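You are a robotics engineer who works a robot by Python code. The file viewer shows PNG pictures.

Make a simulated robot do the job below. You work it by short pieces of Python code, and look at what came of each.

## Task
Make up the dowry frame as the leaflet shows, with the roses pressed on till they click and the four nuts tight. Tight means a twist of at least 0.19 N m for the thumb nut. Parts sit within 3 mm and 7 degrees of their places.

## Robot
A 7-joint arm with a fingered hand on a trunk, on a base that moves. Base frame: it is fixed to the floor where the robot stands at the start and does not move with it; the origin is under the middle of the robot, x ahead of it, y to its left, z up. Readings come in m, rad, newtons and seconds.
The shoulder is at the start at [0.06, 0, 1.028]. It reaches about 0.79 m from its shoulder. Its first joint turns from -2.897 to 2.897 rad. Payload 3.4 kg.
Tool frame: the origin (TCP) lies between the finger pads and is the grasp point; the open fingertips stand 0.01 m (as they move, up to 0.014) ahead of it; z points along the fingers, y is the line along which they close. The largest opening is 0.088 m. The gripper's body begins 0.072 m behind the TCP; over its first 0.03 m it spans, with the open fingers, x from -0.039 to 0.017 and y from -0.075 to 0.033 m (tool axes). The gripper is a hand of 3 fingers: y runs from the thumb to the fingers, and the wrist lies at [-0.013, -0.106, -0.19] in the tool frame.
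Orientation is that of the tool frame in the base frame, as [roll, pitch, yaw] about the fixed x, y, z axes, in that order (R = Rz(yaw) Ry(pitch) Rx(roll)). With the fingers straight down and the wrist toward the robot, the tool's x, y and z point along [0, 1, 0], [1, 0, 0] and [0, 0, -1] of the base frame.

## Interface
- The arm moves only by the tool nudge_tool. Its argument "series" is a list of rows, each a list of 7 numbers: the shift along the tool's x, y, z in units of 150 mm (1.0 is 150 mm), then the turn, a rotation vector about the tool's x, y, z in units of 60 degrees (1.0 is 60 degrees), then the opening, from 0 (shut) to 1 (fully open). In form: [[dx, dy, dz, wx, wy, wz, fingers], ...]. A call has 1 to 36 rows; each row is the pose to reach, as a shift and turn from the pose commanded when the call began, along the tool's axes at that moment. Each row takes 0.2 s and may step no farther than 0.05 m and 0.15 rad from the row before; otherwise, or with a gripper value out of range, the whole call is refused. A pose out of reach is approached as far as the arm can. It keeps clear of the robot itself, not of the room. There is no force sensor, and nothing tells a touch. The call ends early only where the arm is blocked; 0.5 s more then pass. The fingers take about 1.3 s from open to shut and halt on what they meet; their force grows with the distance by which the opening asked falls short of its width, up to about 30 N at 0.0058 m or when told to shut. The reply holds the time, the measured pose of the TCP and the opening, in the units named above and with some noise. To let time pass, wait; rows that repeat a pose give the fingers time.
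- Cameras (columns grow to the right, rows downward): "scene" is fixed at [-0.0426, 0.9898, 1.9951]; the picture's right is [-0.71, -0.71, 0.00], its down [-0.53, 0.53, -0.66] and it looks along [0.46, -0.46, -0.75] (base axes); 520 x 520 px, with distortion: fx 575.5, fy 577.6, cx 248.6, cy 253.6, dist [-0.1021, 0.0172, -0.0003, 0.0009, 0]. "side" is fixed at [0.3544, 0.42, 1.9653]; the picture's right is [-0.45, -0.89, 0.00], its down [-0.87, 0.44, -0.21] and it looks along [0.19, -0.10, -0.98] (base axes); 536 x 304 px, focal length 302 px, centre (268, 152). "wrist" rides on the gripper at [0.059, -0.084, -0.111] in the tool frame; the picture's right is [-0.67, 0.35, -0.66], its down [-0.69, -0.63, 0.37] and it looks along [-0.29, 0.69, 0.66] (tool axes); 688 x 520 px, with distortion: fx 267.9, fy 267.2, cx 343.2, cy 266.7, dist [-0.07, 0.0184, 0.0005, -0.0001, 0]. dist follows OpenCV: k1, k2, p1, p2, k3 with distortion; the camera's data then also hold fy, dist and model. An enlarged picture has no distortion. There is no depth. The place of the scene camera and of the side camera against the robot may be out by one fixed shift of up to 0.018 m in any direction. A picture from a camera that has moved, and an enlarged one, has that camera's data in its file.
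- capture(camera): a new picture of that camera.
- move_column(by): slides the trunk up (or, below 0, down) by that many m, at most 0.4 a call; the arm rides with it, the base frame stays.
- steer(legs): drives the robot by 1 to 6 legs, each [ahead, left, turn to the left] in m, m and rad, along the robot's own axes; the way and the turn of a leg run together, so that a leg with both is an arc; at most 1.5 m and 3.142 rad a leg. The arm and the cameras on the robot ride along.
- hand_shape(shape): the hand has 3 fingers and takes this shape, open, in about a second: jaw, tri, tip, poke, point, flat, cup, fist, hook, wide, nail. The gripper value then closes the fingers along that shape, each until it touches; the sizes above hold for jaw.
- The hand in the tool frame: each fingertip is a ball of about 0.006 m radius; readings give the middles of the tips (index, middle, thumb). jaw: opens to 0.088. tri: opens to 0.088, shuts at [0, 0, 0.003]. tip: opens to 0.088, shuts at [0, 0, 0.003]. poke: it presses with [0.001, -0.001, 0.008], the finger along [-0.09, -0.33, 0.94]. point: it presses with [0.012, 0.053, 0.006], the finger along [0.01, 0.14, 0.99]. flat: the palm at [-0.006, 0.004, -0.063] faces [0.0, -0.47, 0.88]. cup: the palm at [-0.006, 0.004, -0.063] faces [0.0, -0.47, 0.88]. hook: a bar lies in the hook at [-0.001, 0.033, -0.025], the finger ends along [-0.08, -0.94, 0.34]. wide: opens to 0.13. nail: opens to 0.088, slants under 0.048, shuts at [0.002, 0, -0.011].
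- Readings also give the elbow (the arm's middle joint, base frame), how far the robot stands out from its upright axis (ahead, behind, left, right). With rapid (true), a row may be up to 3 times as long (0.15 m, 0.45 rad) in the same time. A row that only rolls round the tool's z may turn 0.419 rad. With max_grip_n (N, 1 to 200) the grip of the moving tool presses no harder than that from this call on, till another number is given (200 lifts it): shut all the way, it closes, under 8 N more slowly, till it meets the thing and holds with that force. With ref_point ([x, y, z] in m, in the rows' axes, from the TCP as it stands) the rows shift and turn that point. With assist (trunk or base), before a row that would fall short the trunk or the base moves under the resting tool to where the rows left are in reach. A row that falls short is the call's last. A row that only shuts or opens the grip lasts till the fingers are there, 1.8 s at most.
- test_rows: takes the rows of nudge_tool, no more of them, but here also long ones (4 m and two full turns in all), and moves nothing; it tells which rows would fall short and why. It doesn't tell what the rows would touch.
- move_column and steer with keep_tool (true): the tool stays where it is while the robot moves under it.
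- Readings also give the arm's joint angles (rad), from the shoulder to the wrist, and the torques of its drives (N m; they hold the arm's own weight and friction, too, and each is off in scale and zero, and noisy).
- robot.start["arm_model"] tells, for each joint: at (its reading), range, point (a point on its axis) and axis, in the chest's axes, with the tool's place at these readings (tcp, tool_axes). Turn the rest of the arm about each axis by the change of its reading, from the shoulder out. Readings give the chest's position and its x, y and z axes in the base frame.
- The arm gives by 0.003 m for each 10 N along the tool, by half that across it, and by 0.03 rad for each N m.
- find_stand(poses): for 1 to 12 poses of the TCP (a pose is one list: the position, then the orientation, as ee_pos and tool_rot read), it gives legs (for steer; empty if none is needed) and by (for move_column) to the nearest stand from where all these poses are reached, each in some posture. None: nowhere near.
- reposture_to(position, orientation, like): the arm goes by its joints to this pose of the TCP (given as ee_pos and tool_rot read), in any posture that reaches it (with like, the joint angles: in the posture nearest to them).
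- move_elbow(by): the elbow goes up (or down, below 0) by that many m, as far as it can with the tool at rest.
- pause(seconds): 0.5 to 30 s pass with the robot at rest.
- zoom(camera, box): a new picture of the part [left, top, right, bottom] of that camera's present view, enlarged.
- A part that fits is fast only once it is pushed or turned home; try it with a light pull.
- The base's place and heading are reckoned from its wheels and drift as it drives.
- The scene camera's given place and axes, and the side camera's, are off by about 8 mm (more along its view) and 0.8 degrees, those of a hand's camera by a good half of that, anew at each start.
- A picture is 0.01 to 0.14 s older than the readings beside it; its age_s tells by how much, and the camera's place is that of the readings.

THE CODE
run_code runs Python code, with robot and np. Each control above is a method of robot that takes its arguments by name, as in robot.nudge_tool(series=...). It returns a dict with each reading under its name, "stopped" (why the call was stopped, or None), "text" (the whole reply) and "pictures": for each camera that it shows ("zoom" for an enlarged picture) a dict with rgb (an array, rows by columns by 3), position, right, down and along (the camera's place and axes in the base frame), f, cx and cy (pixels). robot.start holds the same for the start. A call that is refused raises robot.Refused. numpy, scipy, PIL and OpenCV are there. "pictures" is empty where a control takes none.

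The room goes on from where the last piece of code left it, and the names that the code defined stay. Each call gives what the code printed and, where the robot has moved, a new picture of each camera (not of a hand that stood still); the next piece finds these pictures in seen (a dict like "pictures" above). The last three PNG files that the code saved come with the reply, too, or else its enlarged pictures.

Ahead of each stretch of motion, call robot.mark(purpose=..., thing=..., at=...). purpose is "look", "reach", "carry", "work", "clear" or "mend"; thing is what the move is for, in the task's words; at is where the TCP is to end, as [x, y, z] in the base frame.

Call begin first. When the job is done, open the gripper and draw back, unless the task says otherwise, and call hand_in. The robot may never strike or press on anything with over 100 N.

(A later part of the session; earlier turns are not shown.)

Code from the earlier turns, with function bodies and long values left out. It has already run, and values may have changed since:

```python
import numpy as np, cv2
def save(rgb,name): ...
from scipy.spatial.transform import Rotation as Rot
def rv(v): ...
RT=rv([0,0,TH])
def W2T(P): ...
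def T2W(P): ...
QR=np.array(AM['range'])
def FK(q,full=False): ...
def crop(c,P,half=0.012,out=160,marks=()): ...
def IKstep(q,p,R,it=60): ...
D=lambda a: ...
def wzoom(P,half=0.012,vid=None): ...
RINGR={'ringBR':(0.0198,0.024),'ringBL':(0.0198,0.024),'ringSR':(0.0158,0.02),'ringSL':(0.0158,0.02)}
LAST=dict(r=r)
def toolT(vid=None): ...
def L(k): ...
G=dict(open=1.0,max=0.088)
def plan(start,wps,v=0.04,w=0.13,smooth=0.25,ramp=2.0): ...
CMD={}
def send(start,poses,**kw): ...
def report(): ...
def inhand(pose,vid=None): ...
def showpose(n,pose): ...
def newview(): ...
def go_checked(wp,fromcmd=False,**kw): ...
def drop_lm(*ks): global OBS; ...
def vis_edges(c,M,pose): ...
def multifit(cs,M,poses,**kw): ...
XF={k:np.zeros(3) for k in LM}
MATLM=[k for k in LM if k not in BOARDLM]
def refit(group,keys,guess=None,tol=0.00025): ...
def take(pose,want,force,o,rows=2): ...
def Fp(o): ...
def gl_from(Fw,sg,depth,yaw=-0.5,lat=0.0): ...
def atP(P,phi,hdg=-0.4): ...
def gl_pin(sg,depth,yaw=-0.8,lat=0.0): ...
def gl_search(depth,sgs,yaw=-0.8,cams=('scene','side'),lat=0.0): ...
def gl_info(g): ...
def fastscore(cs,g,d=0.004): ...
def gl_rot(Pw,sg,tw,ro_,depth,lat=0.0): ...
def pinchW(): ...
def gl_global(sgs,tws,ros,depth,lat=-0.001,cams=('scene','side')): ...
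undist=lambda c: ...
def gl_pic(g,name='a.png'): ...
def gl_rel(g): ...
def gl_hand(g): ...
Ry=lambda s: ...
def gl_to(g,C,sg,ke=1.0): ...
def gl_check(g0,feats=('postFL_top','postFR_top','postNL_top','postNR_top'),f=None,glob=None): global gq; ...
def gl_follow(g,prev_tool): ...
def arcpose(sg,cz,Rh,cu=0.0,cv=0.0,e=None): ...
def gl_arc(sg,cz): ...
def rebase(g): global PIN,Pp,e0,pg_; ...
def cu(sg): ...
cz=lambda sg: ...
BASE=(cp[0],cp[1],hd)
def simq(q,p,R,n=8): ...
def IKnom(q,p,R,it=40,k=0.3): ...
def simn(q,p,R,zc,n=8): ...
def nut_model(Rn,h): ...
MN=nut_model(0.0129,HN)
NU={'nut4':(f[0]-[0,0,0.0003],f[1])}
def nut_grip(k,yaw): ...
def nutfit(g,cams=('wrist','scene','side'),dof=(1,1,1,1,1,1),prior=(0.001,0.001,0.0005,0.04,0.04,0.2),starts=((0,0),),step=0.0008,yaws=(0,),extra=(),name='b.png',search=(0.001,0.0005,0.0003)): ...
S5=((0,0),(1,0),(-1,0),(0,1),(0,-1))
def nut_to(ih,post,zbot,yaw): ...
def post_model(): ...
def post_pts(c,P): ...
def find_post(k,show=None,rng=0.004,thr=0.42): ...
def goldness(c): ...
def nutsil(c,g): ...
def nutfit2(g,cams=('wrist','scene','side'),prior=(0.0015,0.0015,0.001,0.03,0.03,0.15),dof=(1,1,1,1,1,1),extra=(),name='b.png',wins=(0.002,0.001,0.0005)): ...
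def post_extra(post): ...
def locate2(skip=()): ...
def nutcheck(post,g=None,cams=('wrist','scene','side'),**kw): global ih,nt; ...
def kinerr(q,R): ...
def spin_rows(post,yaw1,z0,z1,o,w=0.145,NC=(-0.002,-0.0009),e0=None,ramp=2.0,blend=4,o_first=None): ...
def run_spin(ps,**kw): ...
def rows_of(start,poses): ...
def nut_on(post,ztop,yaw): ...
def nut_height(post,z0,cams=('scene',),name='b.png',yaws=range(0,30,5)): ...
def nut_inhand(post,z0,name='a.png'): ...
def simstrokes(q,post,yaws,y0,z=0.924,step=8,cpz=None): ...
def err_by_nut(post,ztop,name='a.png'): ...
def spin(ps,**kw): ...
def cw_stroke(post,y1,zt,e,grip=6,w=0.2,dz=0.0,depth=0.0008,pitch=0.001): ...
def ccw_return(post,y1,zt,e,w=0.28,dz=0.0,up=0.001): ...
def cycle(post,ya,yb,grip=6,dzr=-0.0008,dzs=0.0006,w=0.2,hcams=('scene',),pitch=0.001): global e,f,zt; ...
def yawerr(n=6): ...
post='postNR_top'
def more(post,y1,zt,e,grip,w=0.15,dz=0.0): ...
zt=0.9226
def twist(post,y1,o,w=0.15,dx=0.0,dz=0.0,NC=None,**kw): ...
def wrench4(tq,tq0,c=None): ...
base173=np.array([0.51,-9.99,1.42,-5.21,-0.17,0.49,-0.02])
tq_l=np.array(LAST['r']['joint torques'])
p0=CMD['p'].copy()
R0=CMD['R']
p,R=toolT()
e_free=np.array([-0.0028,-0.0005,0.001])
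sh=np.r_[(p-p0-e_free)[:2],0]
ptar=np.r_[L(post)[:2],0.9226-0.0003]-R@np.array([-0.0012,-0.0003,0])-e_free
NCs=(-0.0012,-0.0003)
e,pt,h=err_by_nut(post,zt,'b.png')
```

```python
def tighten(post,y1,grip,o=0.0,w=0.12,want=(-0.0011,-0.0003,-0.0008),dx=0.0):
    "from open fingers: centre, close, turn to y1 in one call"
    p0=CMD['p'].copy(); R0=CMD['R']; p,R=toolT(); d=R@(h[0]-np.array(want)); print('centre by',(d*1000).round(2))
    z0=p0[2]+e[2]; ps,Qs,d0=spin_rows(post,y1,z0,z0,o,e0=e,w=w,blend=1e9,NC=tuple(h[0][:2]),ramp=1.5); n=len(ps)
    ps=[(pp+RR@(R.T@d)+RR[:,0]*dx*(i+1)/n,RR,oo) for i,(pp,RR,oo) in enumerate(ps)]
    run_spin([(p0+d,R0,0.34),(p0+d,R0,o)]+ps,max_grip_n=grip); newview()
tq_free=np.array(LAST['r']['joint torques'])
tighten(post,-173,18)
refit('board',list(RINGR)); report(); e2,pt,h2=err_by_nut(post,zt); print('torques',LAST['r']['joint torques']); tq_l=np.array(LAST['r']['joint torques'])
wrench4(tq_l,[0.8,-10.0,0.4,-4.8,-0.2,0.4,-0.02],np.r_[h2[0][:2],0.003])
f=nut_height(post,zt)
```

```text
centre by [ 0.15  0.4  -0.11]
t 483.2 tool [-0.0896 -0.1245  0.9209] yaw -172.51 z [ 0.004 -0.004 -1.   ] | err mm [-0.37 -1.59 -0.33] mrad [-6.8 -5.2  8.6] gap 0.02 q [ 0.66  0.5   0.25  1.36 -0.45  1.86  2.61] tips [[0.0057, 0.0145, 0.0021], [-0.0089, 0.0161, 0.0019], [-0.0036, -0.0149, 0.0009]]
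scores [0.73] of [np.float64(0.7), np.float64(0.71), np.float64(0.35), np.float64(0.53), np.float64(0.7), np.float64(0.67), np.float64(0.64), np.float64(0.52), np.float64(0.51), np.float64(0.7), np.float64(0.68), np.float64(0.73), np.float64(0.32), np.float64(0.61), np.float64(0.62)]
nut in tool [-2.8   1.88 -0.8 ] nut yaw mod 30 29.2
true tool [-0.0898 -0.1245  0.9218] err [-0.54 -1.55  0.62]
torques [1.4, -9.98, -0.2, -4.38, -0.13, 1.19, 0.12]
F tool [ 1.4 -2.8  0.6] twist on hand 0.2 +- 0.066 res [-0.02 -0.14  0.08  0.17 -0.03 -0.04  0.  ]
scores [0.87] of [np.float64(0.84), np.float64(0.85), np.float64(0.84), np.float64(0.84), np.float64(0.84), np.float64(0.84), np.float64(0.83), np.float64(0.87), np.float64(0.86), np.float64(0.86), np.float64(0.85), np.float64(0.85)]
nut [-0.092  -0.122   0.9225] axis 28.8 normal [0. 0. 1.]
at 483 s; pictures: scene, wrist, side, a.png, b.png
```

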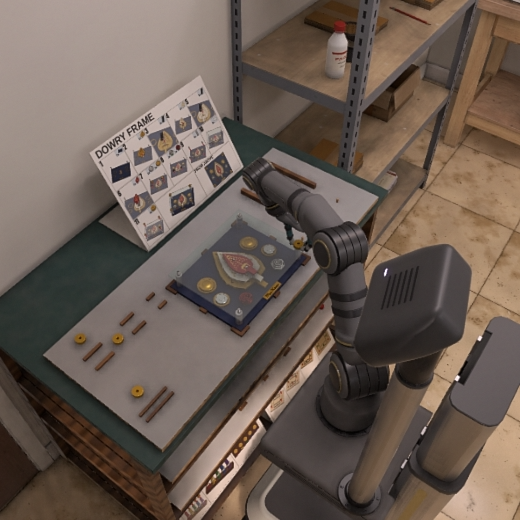

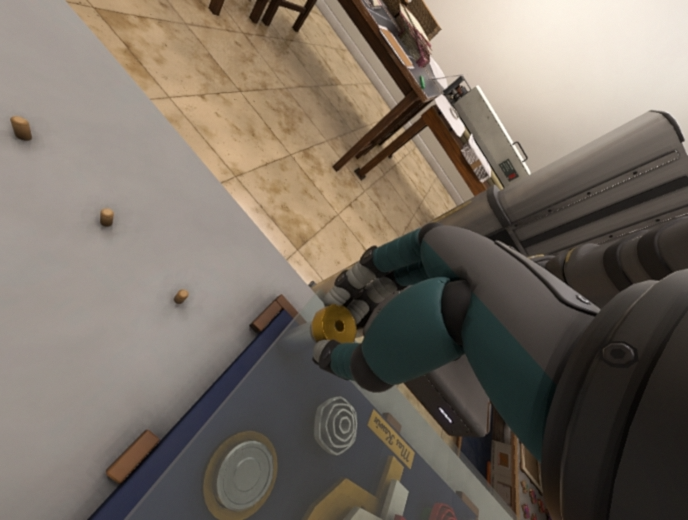

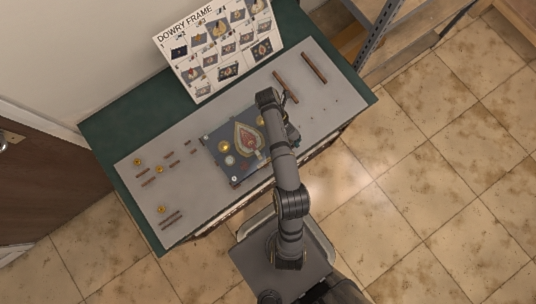

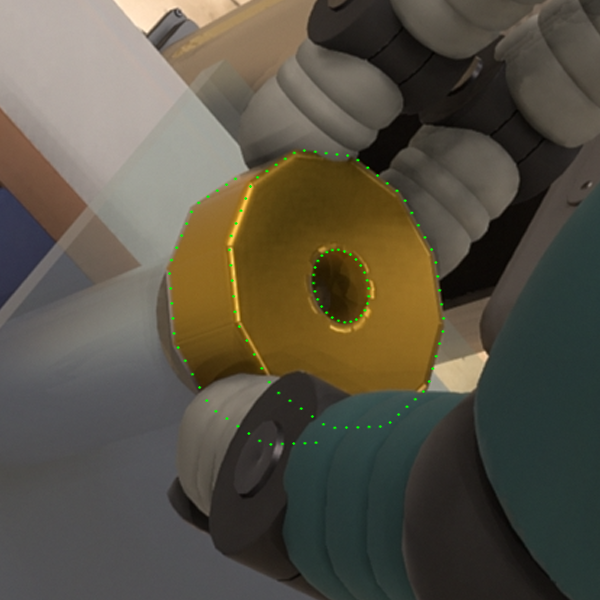

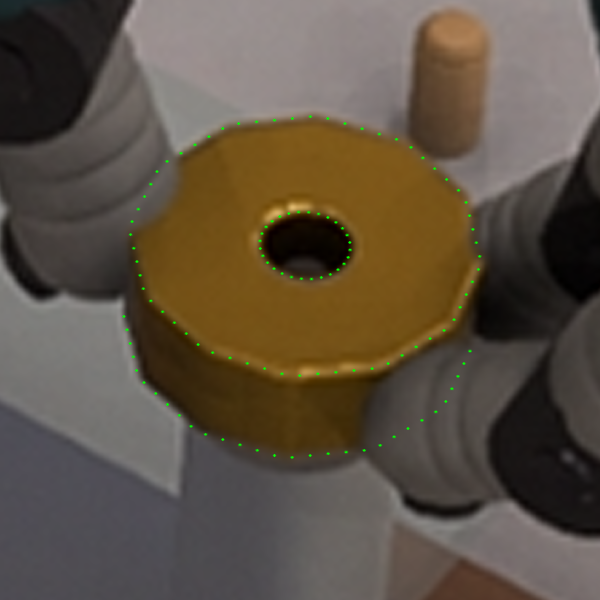

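```python
def hold(n=3):
    T=[LAST['r']['joint torques']]; tp=[LAST['r']['fingertips']]
    for i in range(n):
        r=robot.pause(seconds=0.5); T.append(r['joint torques']); tp.append(r['fingertips'])
    T=np.array(T); tp=np.array(tp); print(T); print('tips x',(tp[:,:,0]*1000).round(1).tolist(),'y',(tp[:,:,1]*1000).round(1).tolist()); return T.mean(0)
tq_l=hold(2); base=[0.8,-10.0,0.4,-4.8,-0.2,0.4,-0.02]; wrench4(tq_l,base,np.r_[h2[0][:2],0.003])
twist(post,-185,0.0,w=0.11,NC=(-0.0012,0.0003))
refit('board',list(RINGR)); report(); e2,pt,h2=err_by_nut(post,zt); tq_l2=np.array(LAST['r']['joint torques']); print(tq_l2)
wrench4(tq_l2,[0.74,-10.0,0.25,-4.81,-0.14,0.41,-0.02],np.r_[h2[0][:2],0.003])
f=nut_height(post,zt)
```

```text
[[  1.4   -9.98  -0.2   -4.38  -0.13   1.19   0.12]
 [  1.63 -10.61  -0.23  -4.13  -0.25   1.08   0.08]
 [  1.6  -10.17  -0.21  -4.31  -0.02   1.3    0.08]]
tips x [[5.7, -8.9, -3.6], [5.7, -8.9, -3.0], [5.7, -8.9, -1.1]] y [[14.5, 16.1, -14.9], [14.5, 16.1, -14.8], [14.5, 16.1, -14.4]]
F tool [ 1.5 -3.1  0.8] twist on hand 0.165 +- 0.066 res [-0.15  0.04  0.07  0.06 -0.07  0.02  0.  ]
rows 3 d0 [-0.62  0.02  0.  ]
board moved by 0.68 mm -> [-1.45  7.68 -3.57] n 7 res 0.00013
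t 485.6 tool [-0.0963 -0.1279  0.9215] yaw 174.89 z [-0.007 -0.006 -1.   ] | err mm [-6.1  -4.82  0.25] mrad [-8.6  3.9 -1.1] gap 0.0087 q [ 0.66  0.55  0.21  1.28 -0.36  1.93  2.76] tips [[0.0049, 0.0069, 0.0027], [-0.0093, 0.0117, 0.0034], [0.0102, 0.0013, -0.0019]]
scores [0.44] of [np.float64(0.38), np.float64(0.17), np.float64(0.42), np.float64(0.44), np.float64(0.23), np.float64(0.39), np.float64(0.18), np.float64(0.33), np.float64(0.33), np.float64(0.28), np.float64(0.32), np.float64(0.14), np.float64(0.33), np.float64(0.43), np.float64(0.2)]
nut in tool [-7.86 -2.37  0.69] nut yaw mod 30 29.9
true tool [-0.0951 -0.1296  0.9234] err [-4.85 -6.5   2.13]
[ -2.91 -10.79   4.07  -4.49   2.43   0.17  -0.37]
F tool [10.2  5.1  0.7] twist on hand 0.018 +- 0.068 res [-0.7   0.63  0.07 -0.33 -0.22  0.22  0.01]
scores [0.84] of [np.float64(0.83), np.float64(0.84), np.float64(0.82), np.float64(0.84), np.float64(0.83), np.float64(0.82), np.float64(0.81), np.float64(0.82), np.float64(0.83), np.float64(0.84), np.float64(0.84), np.float64(0.83)]
nut [-0.0921 -0.122   0.9223] axis -0.17 normal [0. 0. 1.]
at 486 s; pictures: scene, wrist, side, a.png, b.png
```

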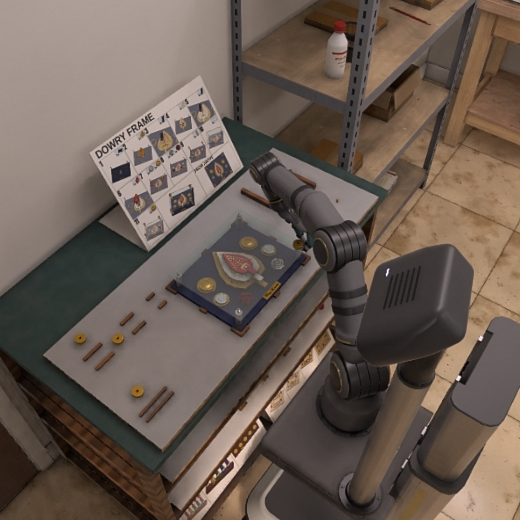

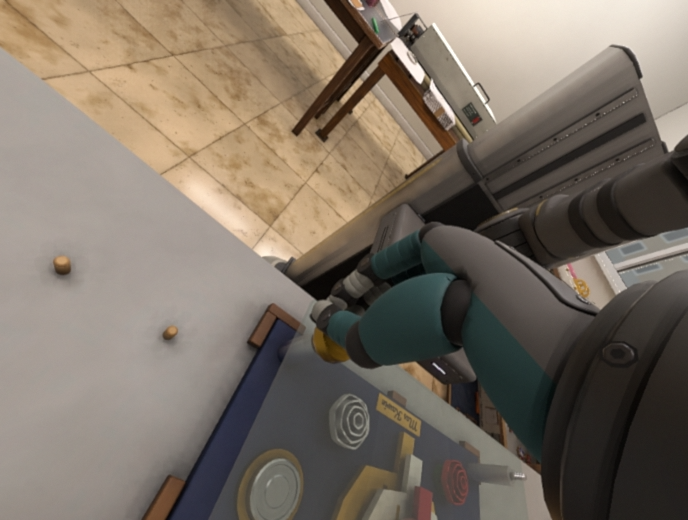

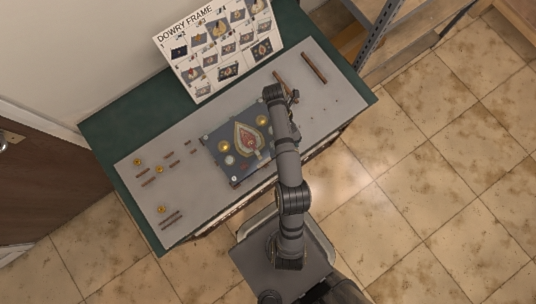

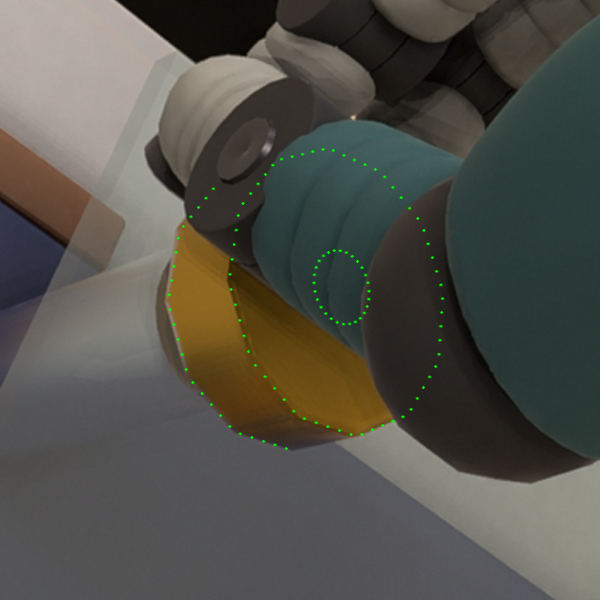

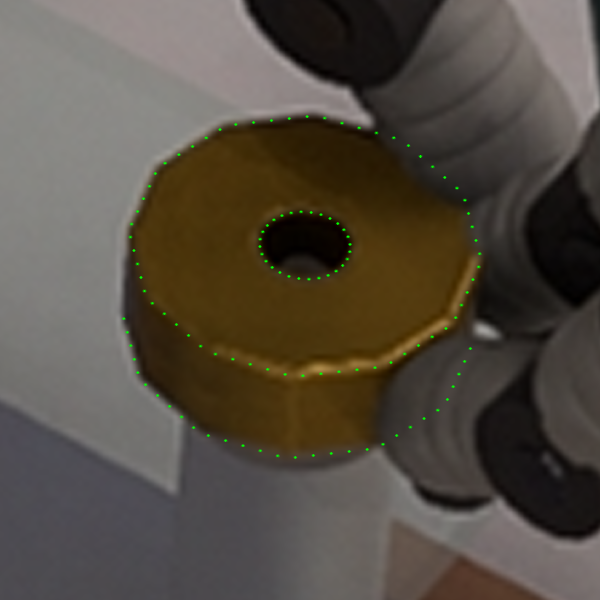

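```python
robot.mark(purpose='mend',thing='thumb nut',at=list(T2W(np.r_[L(post)[:2],0.922])))
p0=CMD['p'].copy(); R0=CMD['R']; p,R=toolT(); e_free=np.array([-0.0029,-0.0002,0.0007])
sh=np.r_[(p-p0-e_free)[:2],0]; print('shift',sh*1000)
ps,Qs,d0=spin_rows(post,-140,zt-0.0003,zt-0.0008,0.42,e0=e_free,w=0.2,blend=2,NC=NCs)
run_spin([(p0+sh*0.9,R0,0.15),(p0+sh*0.8,R0,0.42)]+ps,max_grip_n=200); newview()
refit('board',list(RINGR)); report(); e,pt,h=err_by_nut(post,zt); print('torques',LAST['r']['joint torques']); f=nut_height(post,zt)
```

```text
shift [-3.19586029 -4.61512746  0.        ]
board moved by 0.28 mm -> [-1.23  7.62 -2.91] n 6 res 0.00017
t 489.0 tool [-0.0905 -0.1241  0.9226] yaw -139.95 z [ 0.003  0.01  -1.   ] | err mm [-1.65 -1.37  1.63] mrad [1.5 1.5 0.2] gap 0.0369 q [ 0.68  0.31  0.33  1.63 -0.64  1.59  2.2 ] tips [[0.0052, 0.0239, 0.0034], [-0.009, 0.0242, 0.0043], [-0.0006, -0.025, 0.0031]]
scores [0.98] of [np.float64(0.98), np.float64(0.97), np.float64(0.98), np.float64(0.94), np.float64(0.97), np.float64(0.97), np.float64(0.98), np.float64(0.98), np.float64(0.84), np.float64(0.97), np.float64(0.89), np.float64(0.87), np.float64(0.9), np.float64(0.84), np.float64(0.87)]
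nut in tool [-1.58 -0.3  -0.51] nut yaw mod 30 4.4
true tool [-0.0912 -0.1234  0.9221] err [-2.39 -0.66  1.09]
torques [1.08, -8.93, 0.3, -4.73, -0.31, 0.12, 0.02]
scores [0.94] of [np.float64(0.94), np.float64(0.94), np.float64(0.94), np.float64(0.94), np.float64(0.94), np.float64(0.94), np.float64(0.91), np.float64(0.94), np.float64(0.92), np.float64(0.94), np.float64(0.94), np.float64(0.94)]
nut [-0.092  -0.1219  0.9226] axis 4.3 normal [0. 0. 1.]
at 489 s; pictures: scene, wrist, side, a.png, b.png
```

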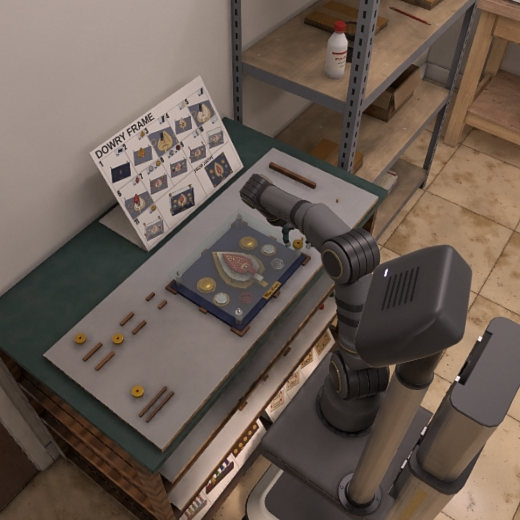

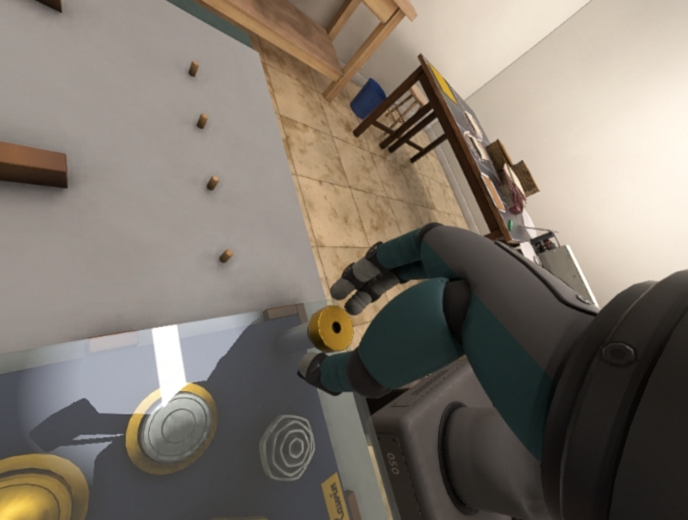

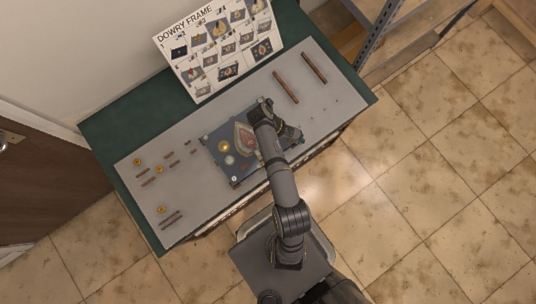

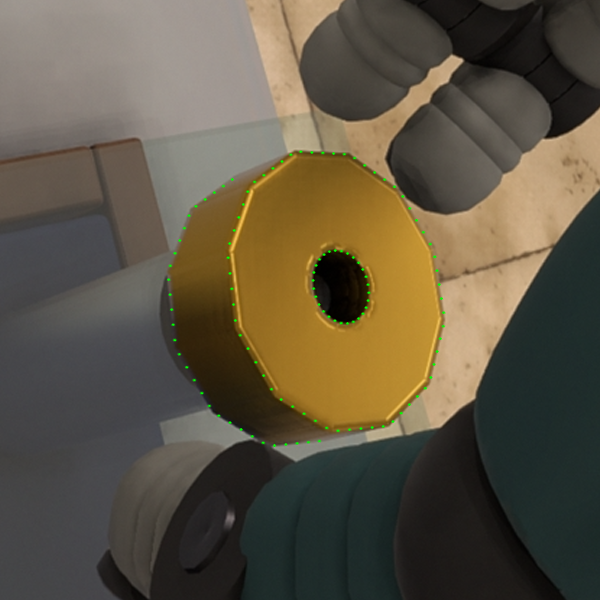

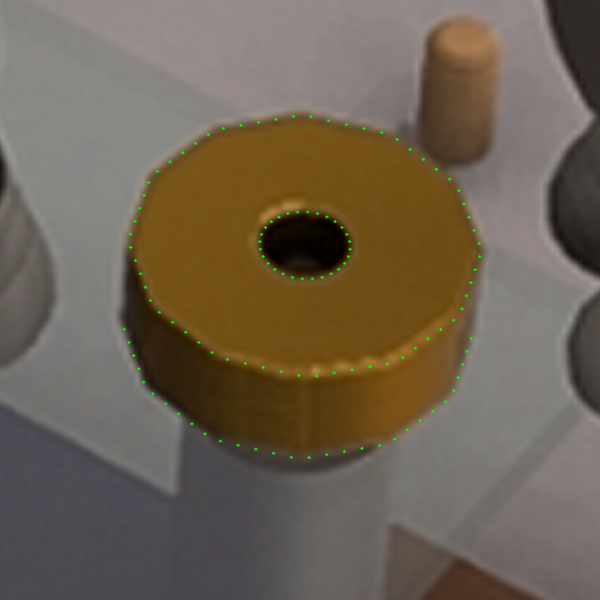

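```python
def brisk(post,y1,o=0.15,grip=200,w=0.24,want=(-0.0009,-0.0003,-0.0008),dx=0.0,ramp=1.2):
    "from open fingers: centre, close, turn briskly to y1; read; open at once"
    global RL
    p0=CMD['p'].copy(); R0=CMD['R']; p,R=toolT(); d=R@(h[0]-np.array(want)); print('centre by',(d*1000).round(2))
    z0=p0[2]+e[2]; ps,Qs,d0=spin_rows(post,y1,z0,z0,o,e0=e,w=w,blend=1e9,NC=tuple(h[0][:2]),ramp=ramp); n=len(ps); print('rows',n)
    ps=[(pp+RR@(R.T@d)+RR[:,0]*dx*(i+1)/n,RR,oo) for i,(pp,RR,oo) in enumerate(ps)]
    RL=run_spin([(p0+d,R0,0.32),(p0+d,R0,o)]+ps,max_grip_n=grip)
    p1=CMD['p'].copy(); R1=CMD['R']; send((p1,R1,o),[(p1,R1,0.42)]); r=LAST['r']; newview()
    Ra=Rot.from_euler('xyz',RL['tool_rot']); Rb=Rot.from_euler('xyz',r['tool_rot'])
    print('loaded: t',RL['t'],'tips',RL['fingertips'],'tq',RL['joint torques']); print('open: t',r['t'],'tq',r['joint torques'],'spring-back mrad',((Rb*Ra.inv()).as_rotvec()*1000).round(1),'mm (tool)',(Rb.inv().apply(np.array(r['ee_pos'])-RL['ee_pos'])*1000).round(1))
    wrench4(RL['joint torques'],r['joint torques'])
robot.mark(purpose='work',thing='thumb nut',at=list(T2W(np.r_[L(post)[:2],0.922])))
brisk(post,-175,want=(-0.0007,-0.0003,-0.0008))
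refit('board',list(RINGR)); report(); e,pt,h=err_by_nut(post,zt); f=nut_height(post,zt)
```

```text
centre by [-0.57  0.68 -0.29]
rows 4
loaded: t 491.2 tips [[0.0062, 0.0133, 0.0016], [-0.0097, 0.0148, 0.0033], [-0.0044, -0.0152, 0.0007]] tq [0.64, -10.11, 0.54, -3.18, 0.59, 1.25, 0.1]
open: t 492.6 tq [1.13, -9.86, 0.49, -4.91, -0.25, 0.33, -0.01] spring-back mrad [ 1.7  1.5 -8. ] mm (tool) [-2.5  0.9  0.3]
F tool [ 5.  -3.  -0.3] twist on hand 0.303 +- 0.066 res [ 0.18  0.55  0.25 -0.42 -0.04  0.18 -0.  ]
board moved by 1.02 mm -> [-1.89  7.33 -6.53] n 7 res 0.00012
t 492.6 tool [-0.092  -0.1233  0.9214] yaw -174.71 z [ 0.013  0.    -1.   ] | err mm [-3.29 -1.12  0.64] mrad [-4.9 -4.   1.7] gap 0.0379 q [ 0.69  0.5   0.28  1.36 -0.44  1.86  2.64] tips [[0.0051, 0.0246, 0.0029], [-0.0087, 0.0235, 0.0028], [-0.0012, -0.025, 0.0021]]
scores [0.93] of [np.float64(0.93), np.float64(0.77), np.float64(0.9), np.float64(0.87), np.float64(0.93), np.float64(0.81), np.float64(0.78), np.float64(0.79), np.float64(0.77), np.float64(0.83), np.float64(0.89), np.float64(0.8), np.float64(0.85), np.float64(0.89), np.float64(0.91)]
nut in tool [-0.79 -0.45 -1.96] nut yaw mod 30 28.5
true tool [-0.0924 -0.1228  0.9206] err [-3.61 -0.62 -0.15]
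scores [0.99] of [np.float64(0.98), np.float64(0.98), np.float64(0.97), np.float64(0.97), np.float64(0.96), np.float64(0.97), np.float64(0.96), np.float64(0.95), np.float64(0.99), np.float64(0.99), np.float64(0.98), np.float64(0.98)]
nut [-0.092  -0.122   0.9225] axis 28.03 normal [0. 0. 1.]
at 493 s; pictures: scene, wrist, side, a.png, b.png
```

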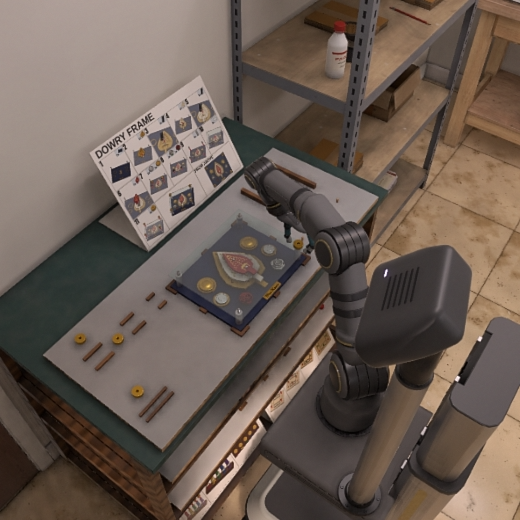

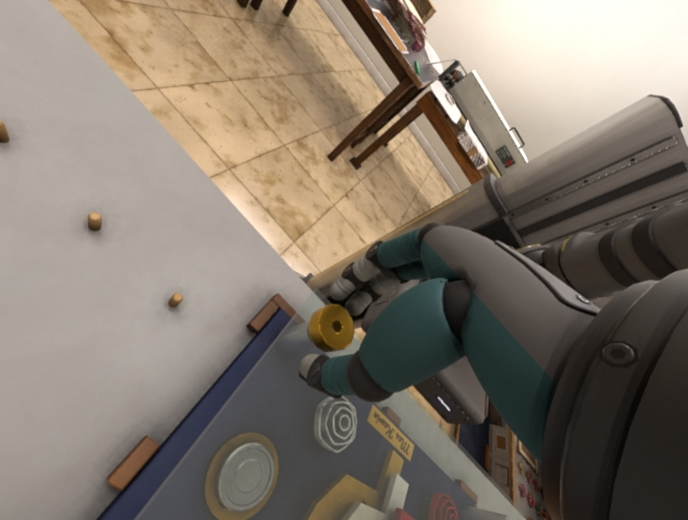

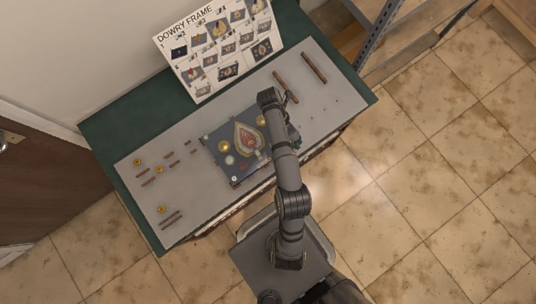

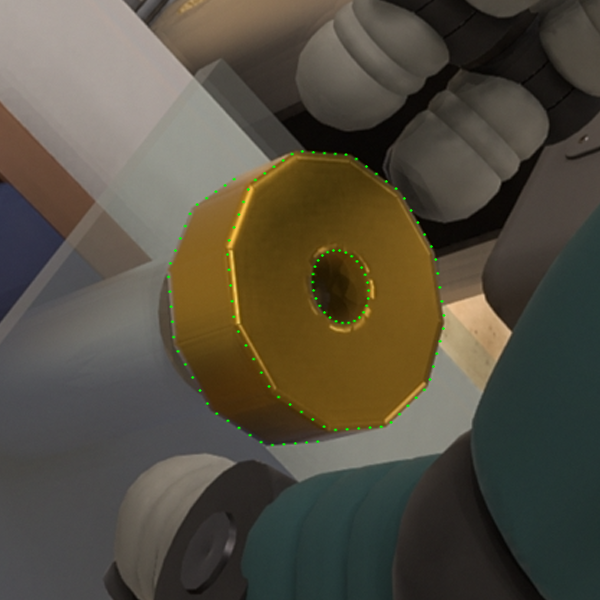

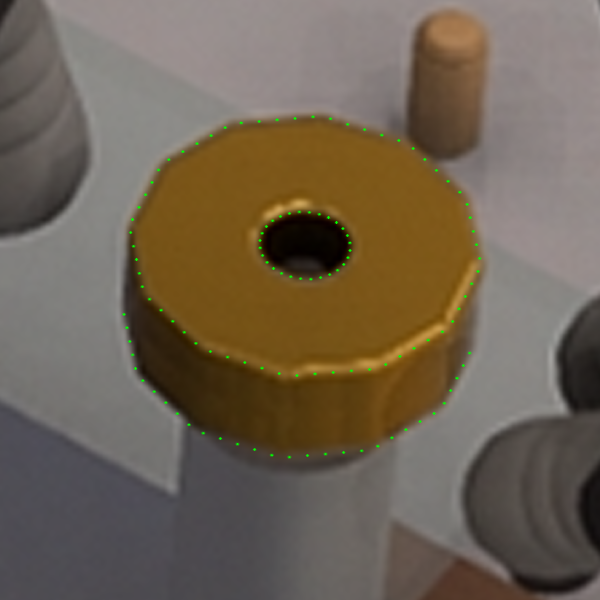

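```python
drop_lm('postNR_top')
for k in ('nut3','nut2','nut1'):
    g=(T2W(np.r_[L(k)[:2],0.8694]),RT.copy())
    NU[k]=nutfit(g,cams=('scene','side'),dof=(1,1,0,0,0,1),prior=(0.002,0.002,0.0005,0.04,0.04,0.3),starts=[(a*2,b*2) for a,b in S5],yaws=(0,10,20),name='c%s.png'%k[-1]); print(k,L(k).round(4))
def simpath(q,wps,start=None,show=True):
    st=start or (CMD['p'],CMD['R'],G['open']); ps=plan(st,wps,0.04,0.13,0.25,2.0); cpz=W2T(np.array(LAST['r']['chest position']))[2]; Rb=rv([0,0,BASE[2]]); Q=[];E=[]
    for p,R,o in ps:
        q,er=IKstep(q,Rb.T@(p-[BASE[0],BASE[1],cpz]),Rb.T@R); Q.append(q);E.append(er)
    Q=np.array(Q); mg=np.minimum(Q-QR[:,0],QR[:,1]-Q).min(0)
    if show: print(len(ps),'end',q.round(2),'margins',mg.round(2),'err',round(max(E)*1000,2),'max dq',np.abs(np.diff(Q,axis=0)).max().round(2))
    return q,ps[-1]
q0=np.array(LAST['r']['joint angles']); p0=CMD['p'].copy()
for yp in (0,30,60,90):
    pg,Rg=nut_grip('nut3',yp); y0=-175
    wp=[(p0+[0,0,0.028],D(y0+8),0.47),(np.array([-0.04,0.1,0.965]),D(y0+0.5*(yp-y0)),None),(np.r_[pg[:2],0.93]-[0,0.02,0],D(yp-12),None),(pg+[0,0,0.014],Rg,None)]
    print('pick yaw',yp); q,end=simpath(q0,wp)
    pn=np.r_[L('postNL_top')[:2],0.936]
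    q,end=simpath(q,[(np.r_[pg[:2],0.95],D(yp+10),None),(pn+[0,0.05,0.02],D(135),None),(pn,D(150),None)],start=end)
    simstrokes(q,'postNL_top',[-155,150,-155,150],150)
```

```text
scores [1.   0.99] of [np.float64(1.91), np.float64(1.94), np.float64(1.99), np.float64(1.91), np.float64(1.96), np.float64(1.99), np.float64(0.95), np.float64(0.93), np.float64(0.86), np.float64(1.96), np.float64(1.97), np.float64(1.99), np.float64(0.71), np.float64(0.64), np.float64(0.99)]
nut [-0.0258  0.3966  0.8694] axis 19.18 normal [0. 0. 1.]
nut3 [-0.0263  0.3942  0.8693]
scores [0.99 1.  ] of [np.float64(1.99), np.float64(1.98), np.float64(1.95), np.float64(1.99), np.float64(1.99), np.float64(1.94), np.float64(0.92), np.float64(0.91), np.float64(0.85), np.float64(1.99), np.float64(1.99), np.float64(1.99), np.float64(0.6), np.float64(0.66), np.float64(0.65)]
nut [0.1031 0.3272 0.8694] axis 8.96 normal [0. 0. 1.]
nut2 [0.1031 0.3251 0.8694]
scores [1. 1.] of [np.float64(1.93), np.float64(1.96), np.float64(2.0), np.float64(1.9), np.float64(2.0), np.float64(2.0), np.float64(1.96), np.float64(1.97), np.float64(2.0), np.float64(1.98), np.float64(1.97), np.float64(2.0), np.float64(1.89), np.float64(1.16), np.float64(1.99)]
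nut [0.1737 0.3799 0.8694] axis 22.65 normal [0. 0. 1.]
nut1 [0.1738 0.3781 0.8692]
pick yaw 0
25 end [ 0.04  0.33  0.95  1.88 -1.05  0.86  1.46] margins [2.18 1.46 1.6  0.67 1.82 0.12 0.42] err 0.01 max dq 0.1
22 end [ 0.5   0.28  0.48  1.65  0.18  1.82 -2.63] margins [2.29 1.32 1.36 0.56 1.88 0.19 0.37] err 0.01 max dq 0.43
150 -> -155 end [ 1.97 -1.2   1.35  1.7   0.55  2.01  1.91] margins [0.89 0.06 1.22 0.09 2.01 0.   0.44] err 0.19 max dq/dyaw 1.5
-155 -> 150 end [-0.07  0.26 -0.19  1.67  0.29  1.81 -2.77] margins [0.95 0.28 1.22 0.09 2.21 0.07 0.23] err 0.01 max dq/dyaw 1.4
150 -> -155 end [ 1.96 -1.12  1.4   1.7   0.51  1.97  1.97] margins [0.91 0.35 1.17 0.09 2.21 0.03 0.32] err 0.01 max dq/dyaw 1.4
-155 -> 150 end [-0.22  0.28 -0.37  1.67  0.32  1.82 -2.81] margins [0.96 0.36 1.17 0.09 2.23 0.11 0.19] err 0.01 max dq/dyaw 1.4
pick yaw 30
29 end [ 0.07  0.19  0.78  1.97 -0.52  0.44  0.53] margins [2.18 1.28 1.78 0.52 2.22 0.12 0.42] err 0.0 max dq 0.1
18 end [ 0.85  0.37  0.92  1.65  0.08  1.8  -2.51] margins [2.02 1.46 1.49 0.62 2.2  0.2  0.49] err 0.01 max dq 0.37
150 -> -155 end [ 1.97 -1.2   1.35  1.7   0.55  2.01  1.91] margins [0.89 0.   1.22 0.09 1.76 0.   0.56] err 0.19 max dq/dyaw 1.5
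-155 -> 150 end [-0.07  0.26 -0.19  1.67  0.29  1.81 -2.77] margins [0.95 0.28 1.22 0.09 2.21 0.07 0.23] err 0.01 max dq/dyaw 1.4
150 -> -155 end [ 1.96 -1.12  1.4   1.7   0.51  1.97  1.97] margins [0.91 0.35 1.17 0.09 2.21 0.03 0.32] err 0.01 max dq/dyaw 1.4
-155 -> 150 end [-0.22  0.28 -0.37  1.67  0.32  1.82 -2.81] margins [0.96 0.36 1.17 0.09 2.23 0.11 0.19] err 0.01 max dq/dyaw 1.4
pick yaw 60
33 end [-0.17  0.21  0.37  1.89  0.48  0.53 -0.89] margins [2.18 1.18 1.99 0.42 2.22 0.12 0.42] err 0.01 max dq 0.19
14 end [ 0.32  0.26  0.26  1.65  0.22  1.83 -2.68] margins [2.55 1.61 2.17 0.71 2.23 0.18 0.32] err 0.01 max dq 0.19
150 -> -155 end [ 1.97 -1.2   1.35  1.7   0.55  2.01  1.91] margins [0.89 0.15 1.22 0.09 2.1  0.   0.4 ] err 0.17 max dq/dyaw 1.4
-155 -> 150 end [-0.07  0.26 -0.19  1.67  0.29  1.81 -2.77] margins [0.95 0.28 1.22 0.09 2.21 0.07 0.23] err 0.01 max dq/dyaw 1.4
150 -> -155 end [ 1.96 -1.12  1.4   1.7   0.51  1.97  1.97] margins [0.91 0.35 1.17 0.09 2.21 0.03 0.32] err 0.01 max dq/dyaw 1.4
-155 -> 150 end [-0.23  0.28 -0.37  1.67  0.32  1.82 -2.81] margins [0.96 0.36 1.17 0.09 2.23 0.11 0.19] err 0.01 max dq/dyaw 1.4
pick yaw 90
37 end [-0.39  0.36  0.05  1.68  0.72  0.95 -1.53] margins [2.18 1.13 2.02 0.37 2.15 0.12 0.42] err 0.01 max dq 0.18
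11 end [ 0.02  0.25 -0.09  1.65  0.27  1.84 -2.74] margins [2.48 1.65 2.48 0.9  2.17 0.17 0.26] err 0.01 max dq 0.17
150 -> -155 end [ 1.97 -1.17  1.36  1.7   0.54  2.    1.93] margins [0.89 0.29 1.2  0.09 2.19 0.01 0.34] err 0.01 max dq/dyaw 1.4
-155 -> 150 end [-0.12  0.27 -0.25  1.67  0.3   1.82 -2.78] margins [0.95 0.31 1.21 0.09 2.22 0.08 0.22] err 0.01 max dq/dyaw 1.4
150 -> -155 end [ 1.95 -1.09  1.42  1.7   0.49  1.96  2.  ] margins [0.91 0.38 1.15 0.09 2.22 0.05 0.31] err 0.01 max dq/dyaw 1.4
-155 -> 150 end [-0.28  0.28 -0.44  1.67  0.33  1.83 -2.82] margins [0.97 0.39 1.15 0.09 2.24 0.12 0.18] err 0.01 max dq/dyaw 1.4
at 493 s; pictures: c3.png, c2.png, c1.png
```

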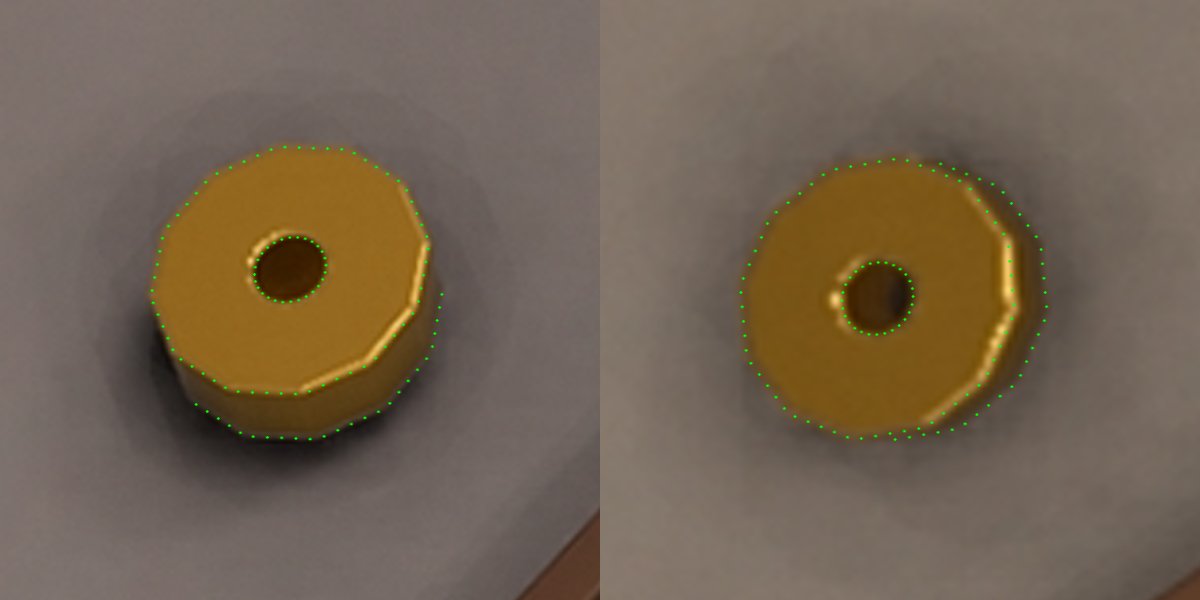

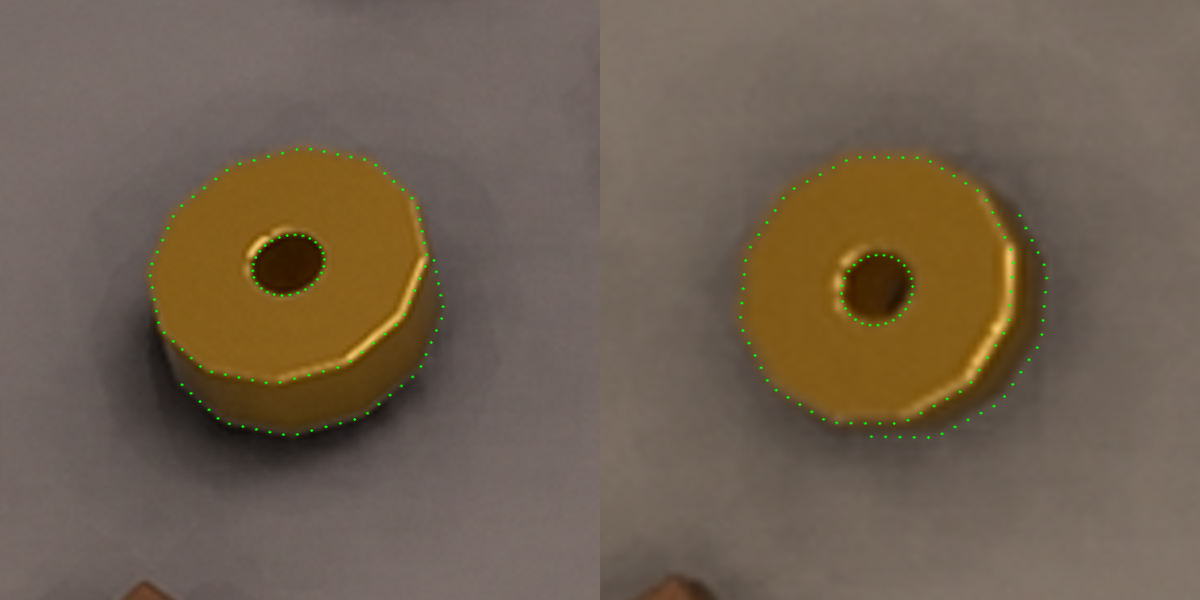

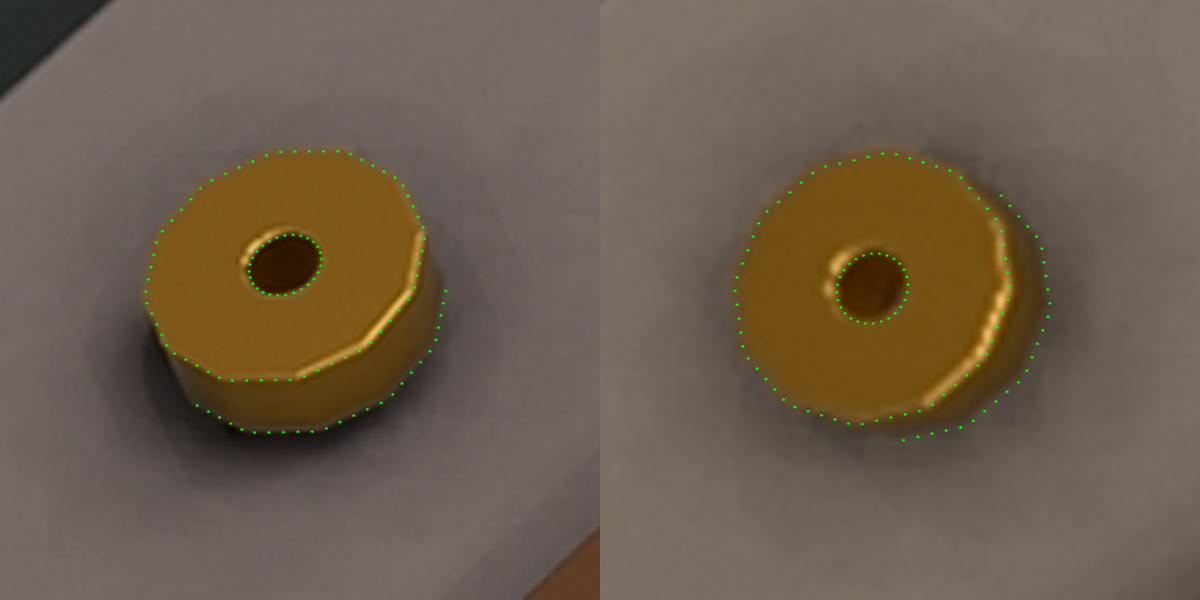

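```python
print(MATLM, XF['nut3'], XF[list(RINGR)[0]])
yp=94; y0=-175; p0=CMD['p'].copy(); pg,Rg=nut_grip('nut3',yp); ecur=np.array([-0.003,-0.0005,0.001])
robot.mark(purpose='reach',thing='thumb nut',at=list(T2W(pg)))
wp=[(p0+[0,0,0.028],D(y0+6),0.47),(np.array([-0.04,0.1,0.965]),D(y0+0.5*(yp-y0)),None),(np.r_[pg[:2],0.93]-[0,0.02,0]-ecur,D(yp-14),None),(pg+[0,0,0.015]-ecur,Rg,None)]
go_checked(wp,fromcmd=True,v=0.04,w=0.14); G['yaw']=yp
def nut_rel(k,name='b.png'):
    "nut on the mat, seen from the hovering hand"
    g=NU[k]; c=wzoom(g[0]-[0,0,0.005],0.024)
    f=multifit([c],MN,[(g[0]+RT@[a*0.0015,b*0.0015,0],g[1]) for a in(-2,-1,0,1,2) for b in(-2,-1,0,1,2)],search=(0.001,0.0005,0.0003),dof=(1,1,1,0,0,1),prior=[0.003,0.003,0.0015,0.01,0.01,0.1]); showpose('nut',f)
    save(crop(c,f[0]-[0,0,0.006],0.03,600,[(f[0]+vis_edges(c,MN,f)[0]@f[1].T,(0,255,0))]),name); print('in tool',(inhand(f)[0]*1000).round(2),'vs fixed cams',((W2T(f[0])-W2T(g[0]))*1000).round(2)); return f
nf=nut_rel('nut3')
```

```text
['postFR_bot', 'postNR_bot', 'postFL_bot', 'postNL_bot', 'gold1', 'silv1', 'silv2', 'sp1a', 'sp1b', 'sp2a', 'sp2b', 'gl_h1', 'gl_h2', 'gl_tip', 'gl_stem', 'wl_h1', 'wl_h2', 'wl_tip', 'wl_stem', 'rl_h1', 'rl_h2', 'rl_tip', 'rl_stem', 'gold2', 'nut1', 'nut2', 'nut3', 'roseS', 'nut4', 'roseR', 't1', 't2', 't3', 't4', 'gh_NL', 'gh_NR', 'gh_FR', 'gh_FL', 'mat_NR', 'mat_FL'] [-0.00121445  0.00500286 -0.00219892] [-0.00189361  0.00733183 -0.00653395]
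t 500.3 tool [-0.0281  0.3978  0.881 ] yaw 93.95 z [ 0.004 -0.004 -1.   ] | err mm [-3.47  0.48 -1.37] mrad [-4.4 -3.8 -0.9] gap 0.0403 q [-0.35  0.4   0.09  1.62  0.69  0.98 -1.56] tips [[0.0046, 0.026, 0.0031], [-0.0093, 0.0263, 0.0029], [-0.0007, -0.0271, 0.002]]
scores [0.89] of [np.float64(0.17), np.float64(0.22), np.float64(0.21), np.float64(0.34), np.float64(0.22), np.float64(0.23), np.float64(0.88), np.float64(0.88), np.float64(0.89), np.float64(0.29), np.float64(0.22), np.float64(0.86), np.float64(0.88), np.float64(0.89), np.float64(0.17), np.float64(0.21), np.float64(0.33), np.float64(0.7), np.float64(0.71), np.float64(0.23), np.float64(0.12), np.float64(0.15), np.float64(0.23), np.float64(0.14), np.float64(0.12)]
nut [-0.0263  0.3971  0.8689] axis 18.71 normal [0. 0. 1.]
in tool [-1.75 -0.75 12.12] vs fixed cams [-0.45  0.48 -0.48]
at 500 s; pictures: scene, wrist, side, b.png
```

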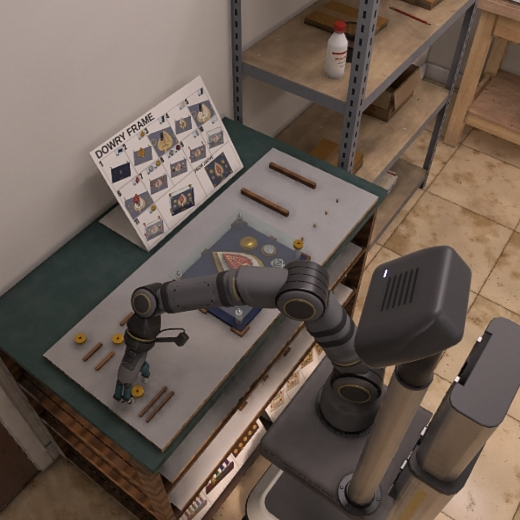

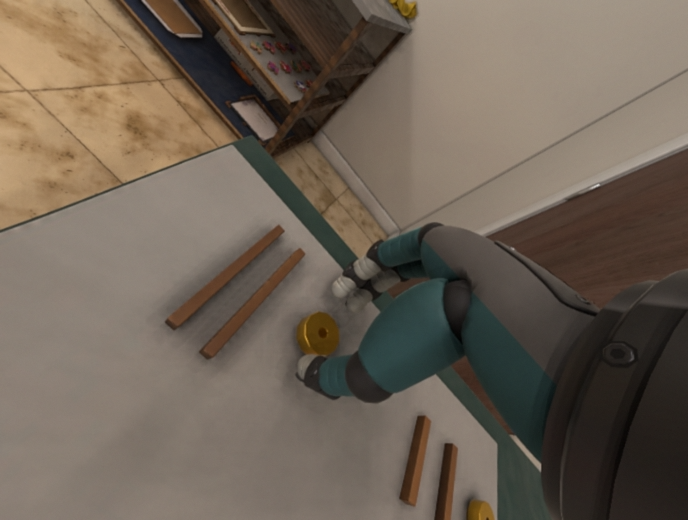

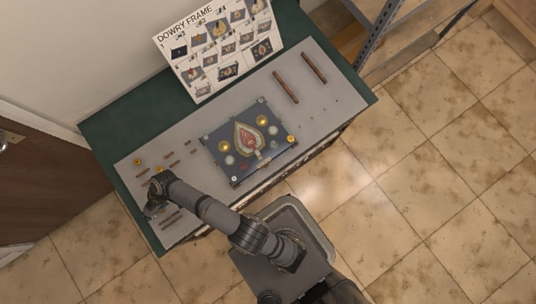

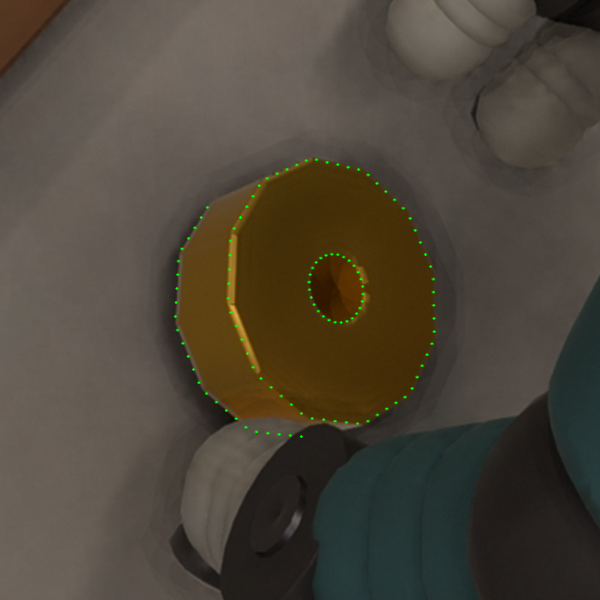

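```python
drop_lm('nut3'); NW=np.array([-0.0014,-0.0003,-0.0007])
take(nf,NW,6,0.44,rows=3); report()
nt=nutfit(nf,cams=('wrist',),starts=S5,yaws=(0,-8,8)); ih=inhand(nt); print((ih[0]*1000).round(2),ih[1][:,2].round(3))
```

```text
move [  0.4  -0.5 -12.8]
t 502.8 tool [-0.0265  0.3957  0.8683] yaw 93.78 z [ 0.005 -0.005 -1.   ] | err mm [-2.27 -1.17 -1.33] mrad [-5.  -5.2 -3.8] gap 0.0186 q [-0.35  0.42  0.1   1.64  0.7   0.96 -1.59] tips [[0.0055, 0.0152, 0.0044], [-0.0094, 0.0132, 0.0044], [0.0006, -0.0198, 0.0024]]
scores [0.57] of [np.float64(0.21), np.float64(0.24), np.float64(0.26), np.float64(0.22), np.float64(0.25), np.float64(0.32), np.float64(0.26), np.float64(0.27), np.float64(0.23), np.float64(0.26), np.float64(0.27), np.float64(0.2), np.float64(0.57), np.float64(0.53), np.float64(0.51)]
nut [-0.0256  0.3954  0.8685] axis 14.37 normal [-0.03   0.046  0.998]
[-0.86 -0.34 -0.21] [ 0.022  0.043 -0.999]
at 503 s; pictures: scene, wrist, side, b.png
```

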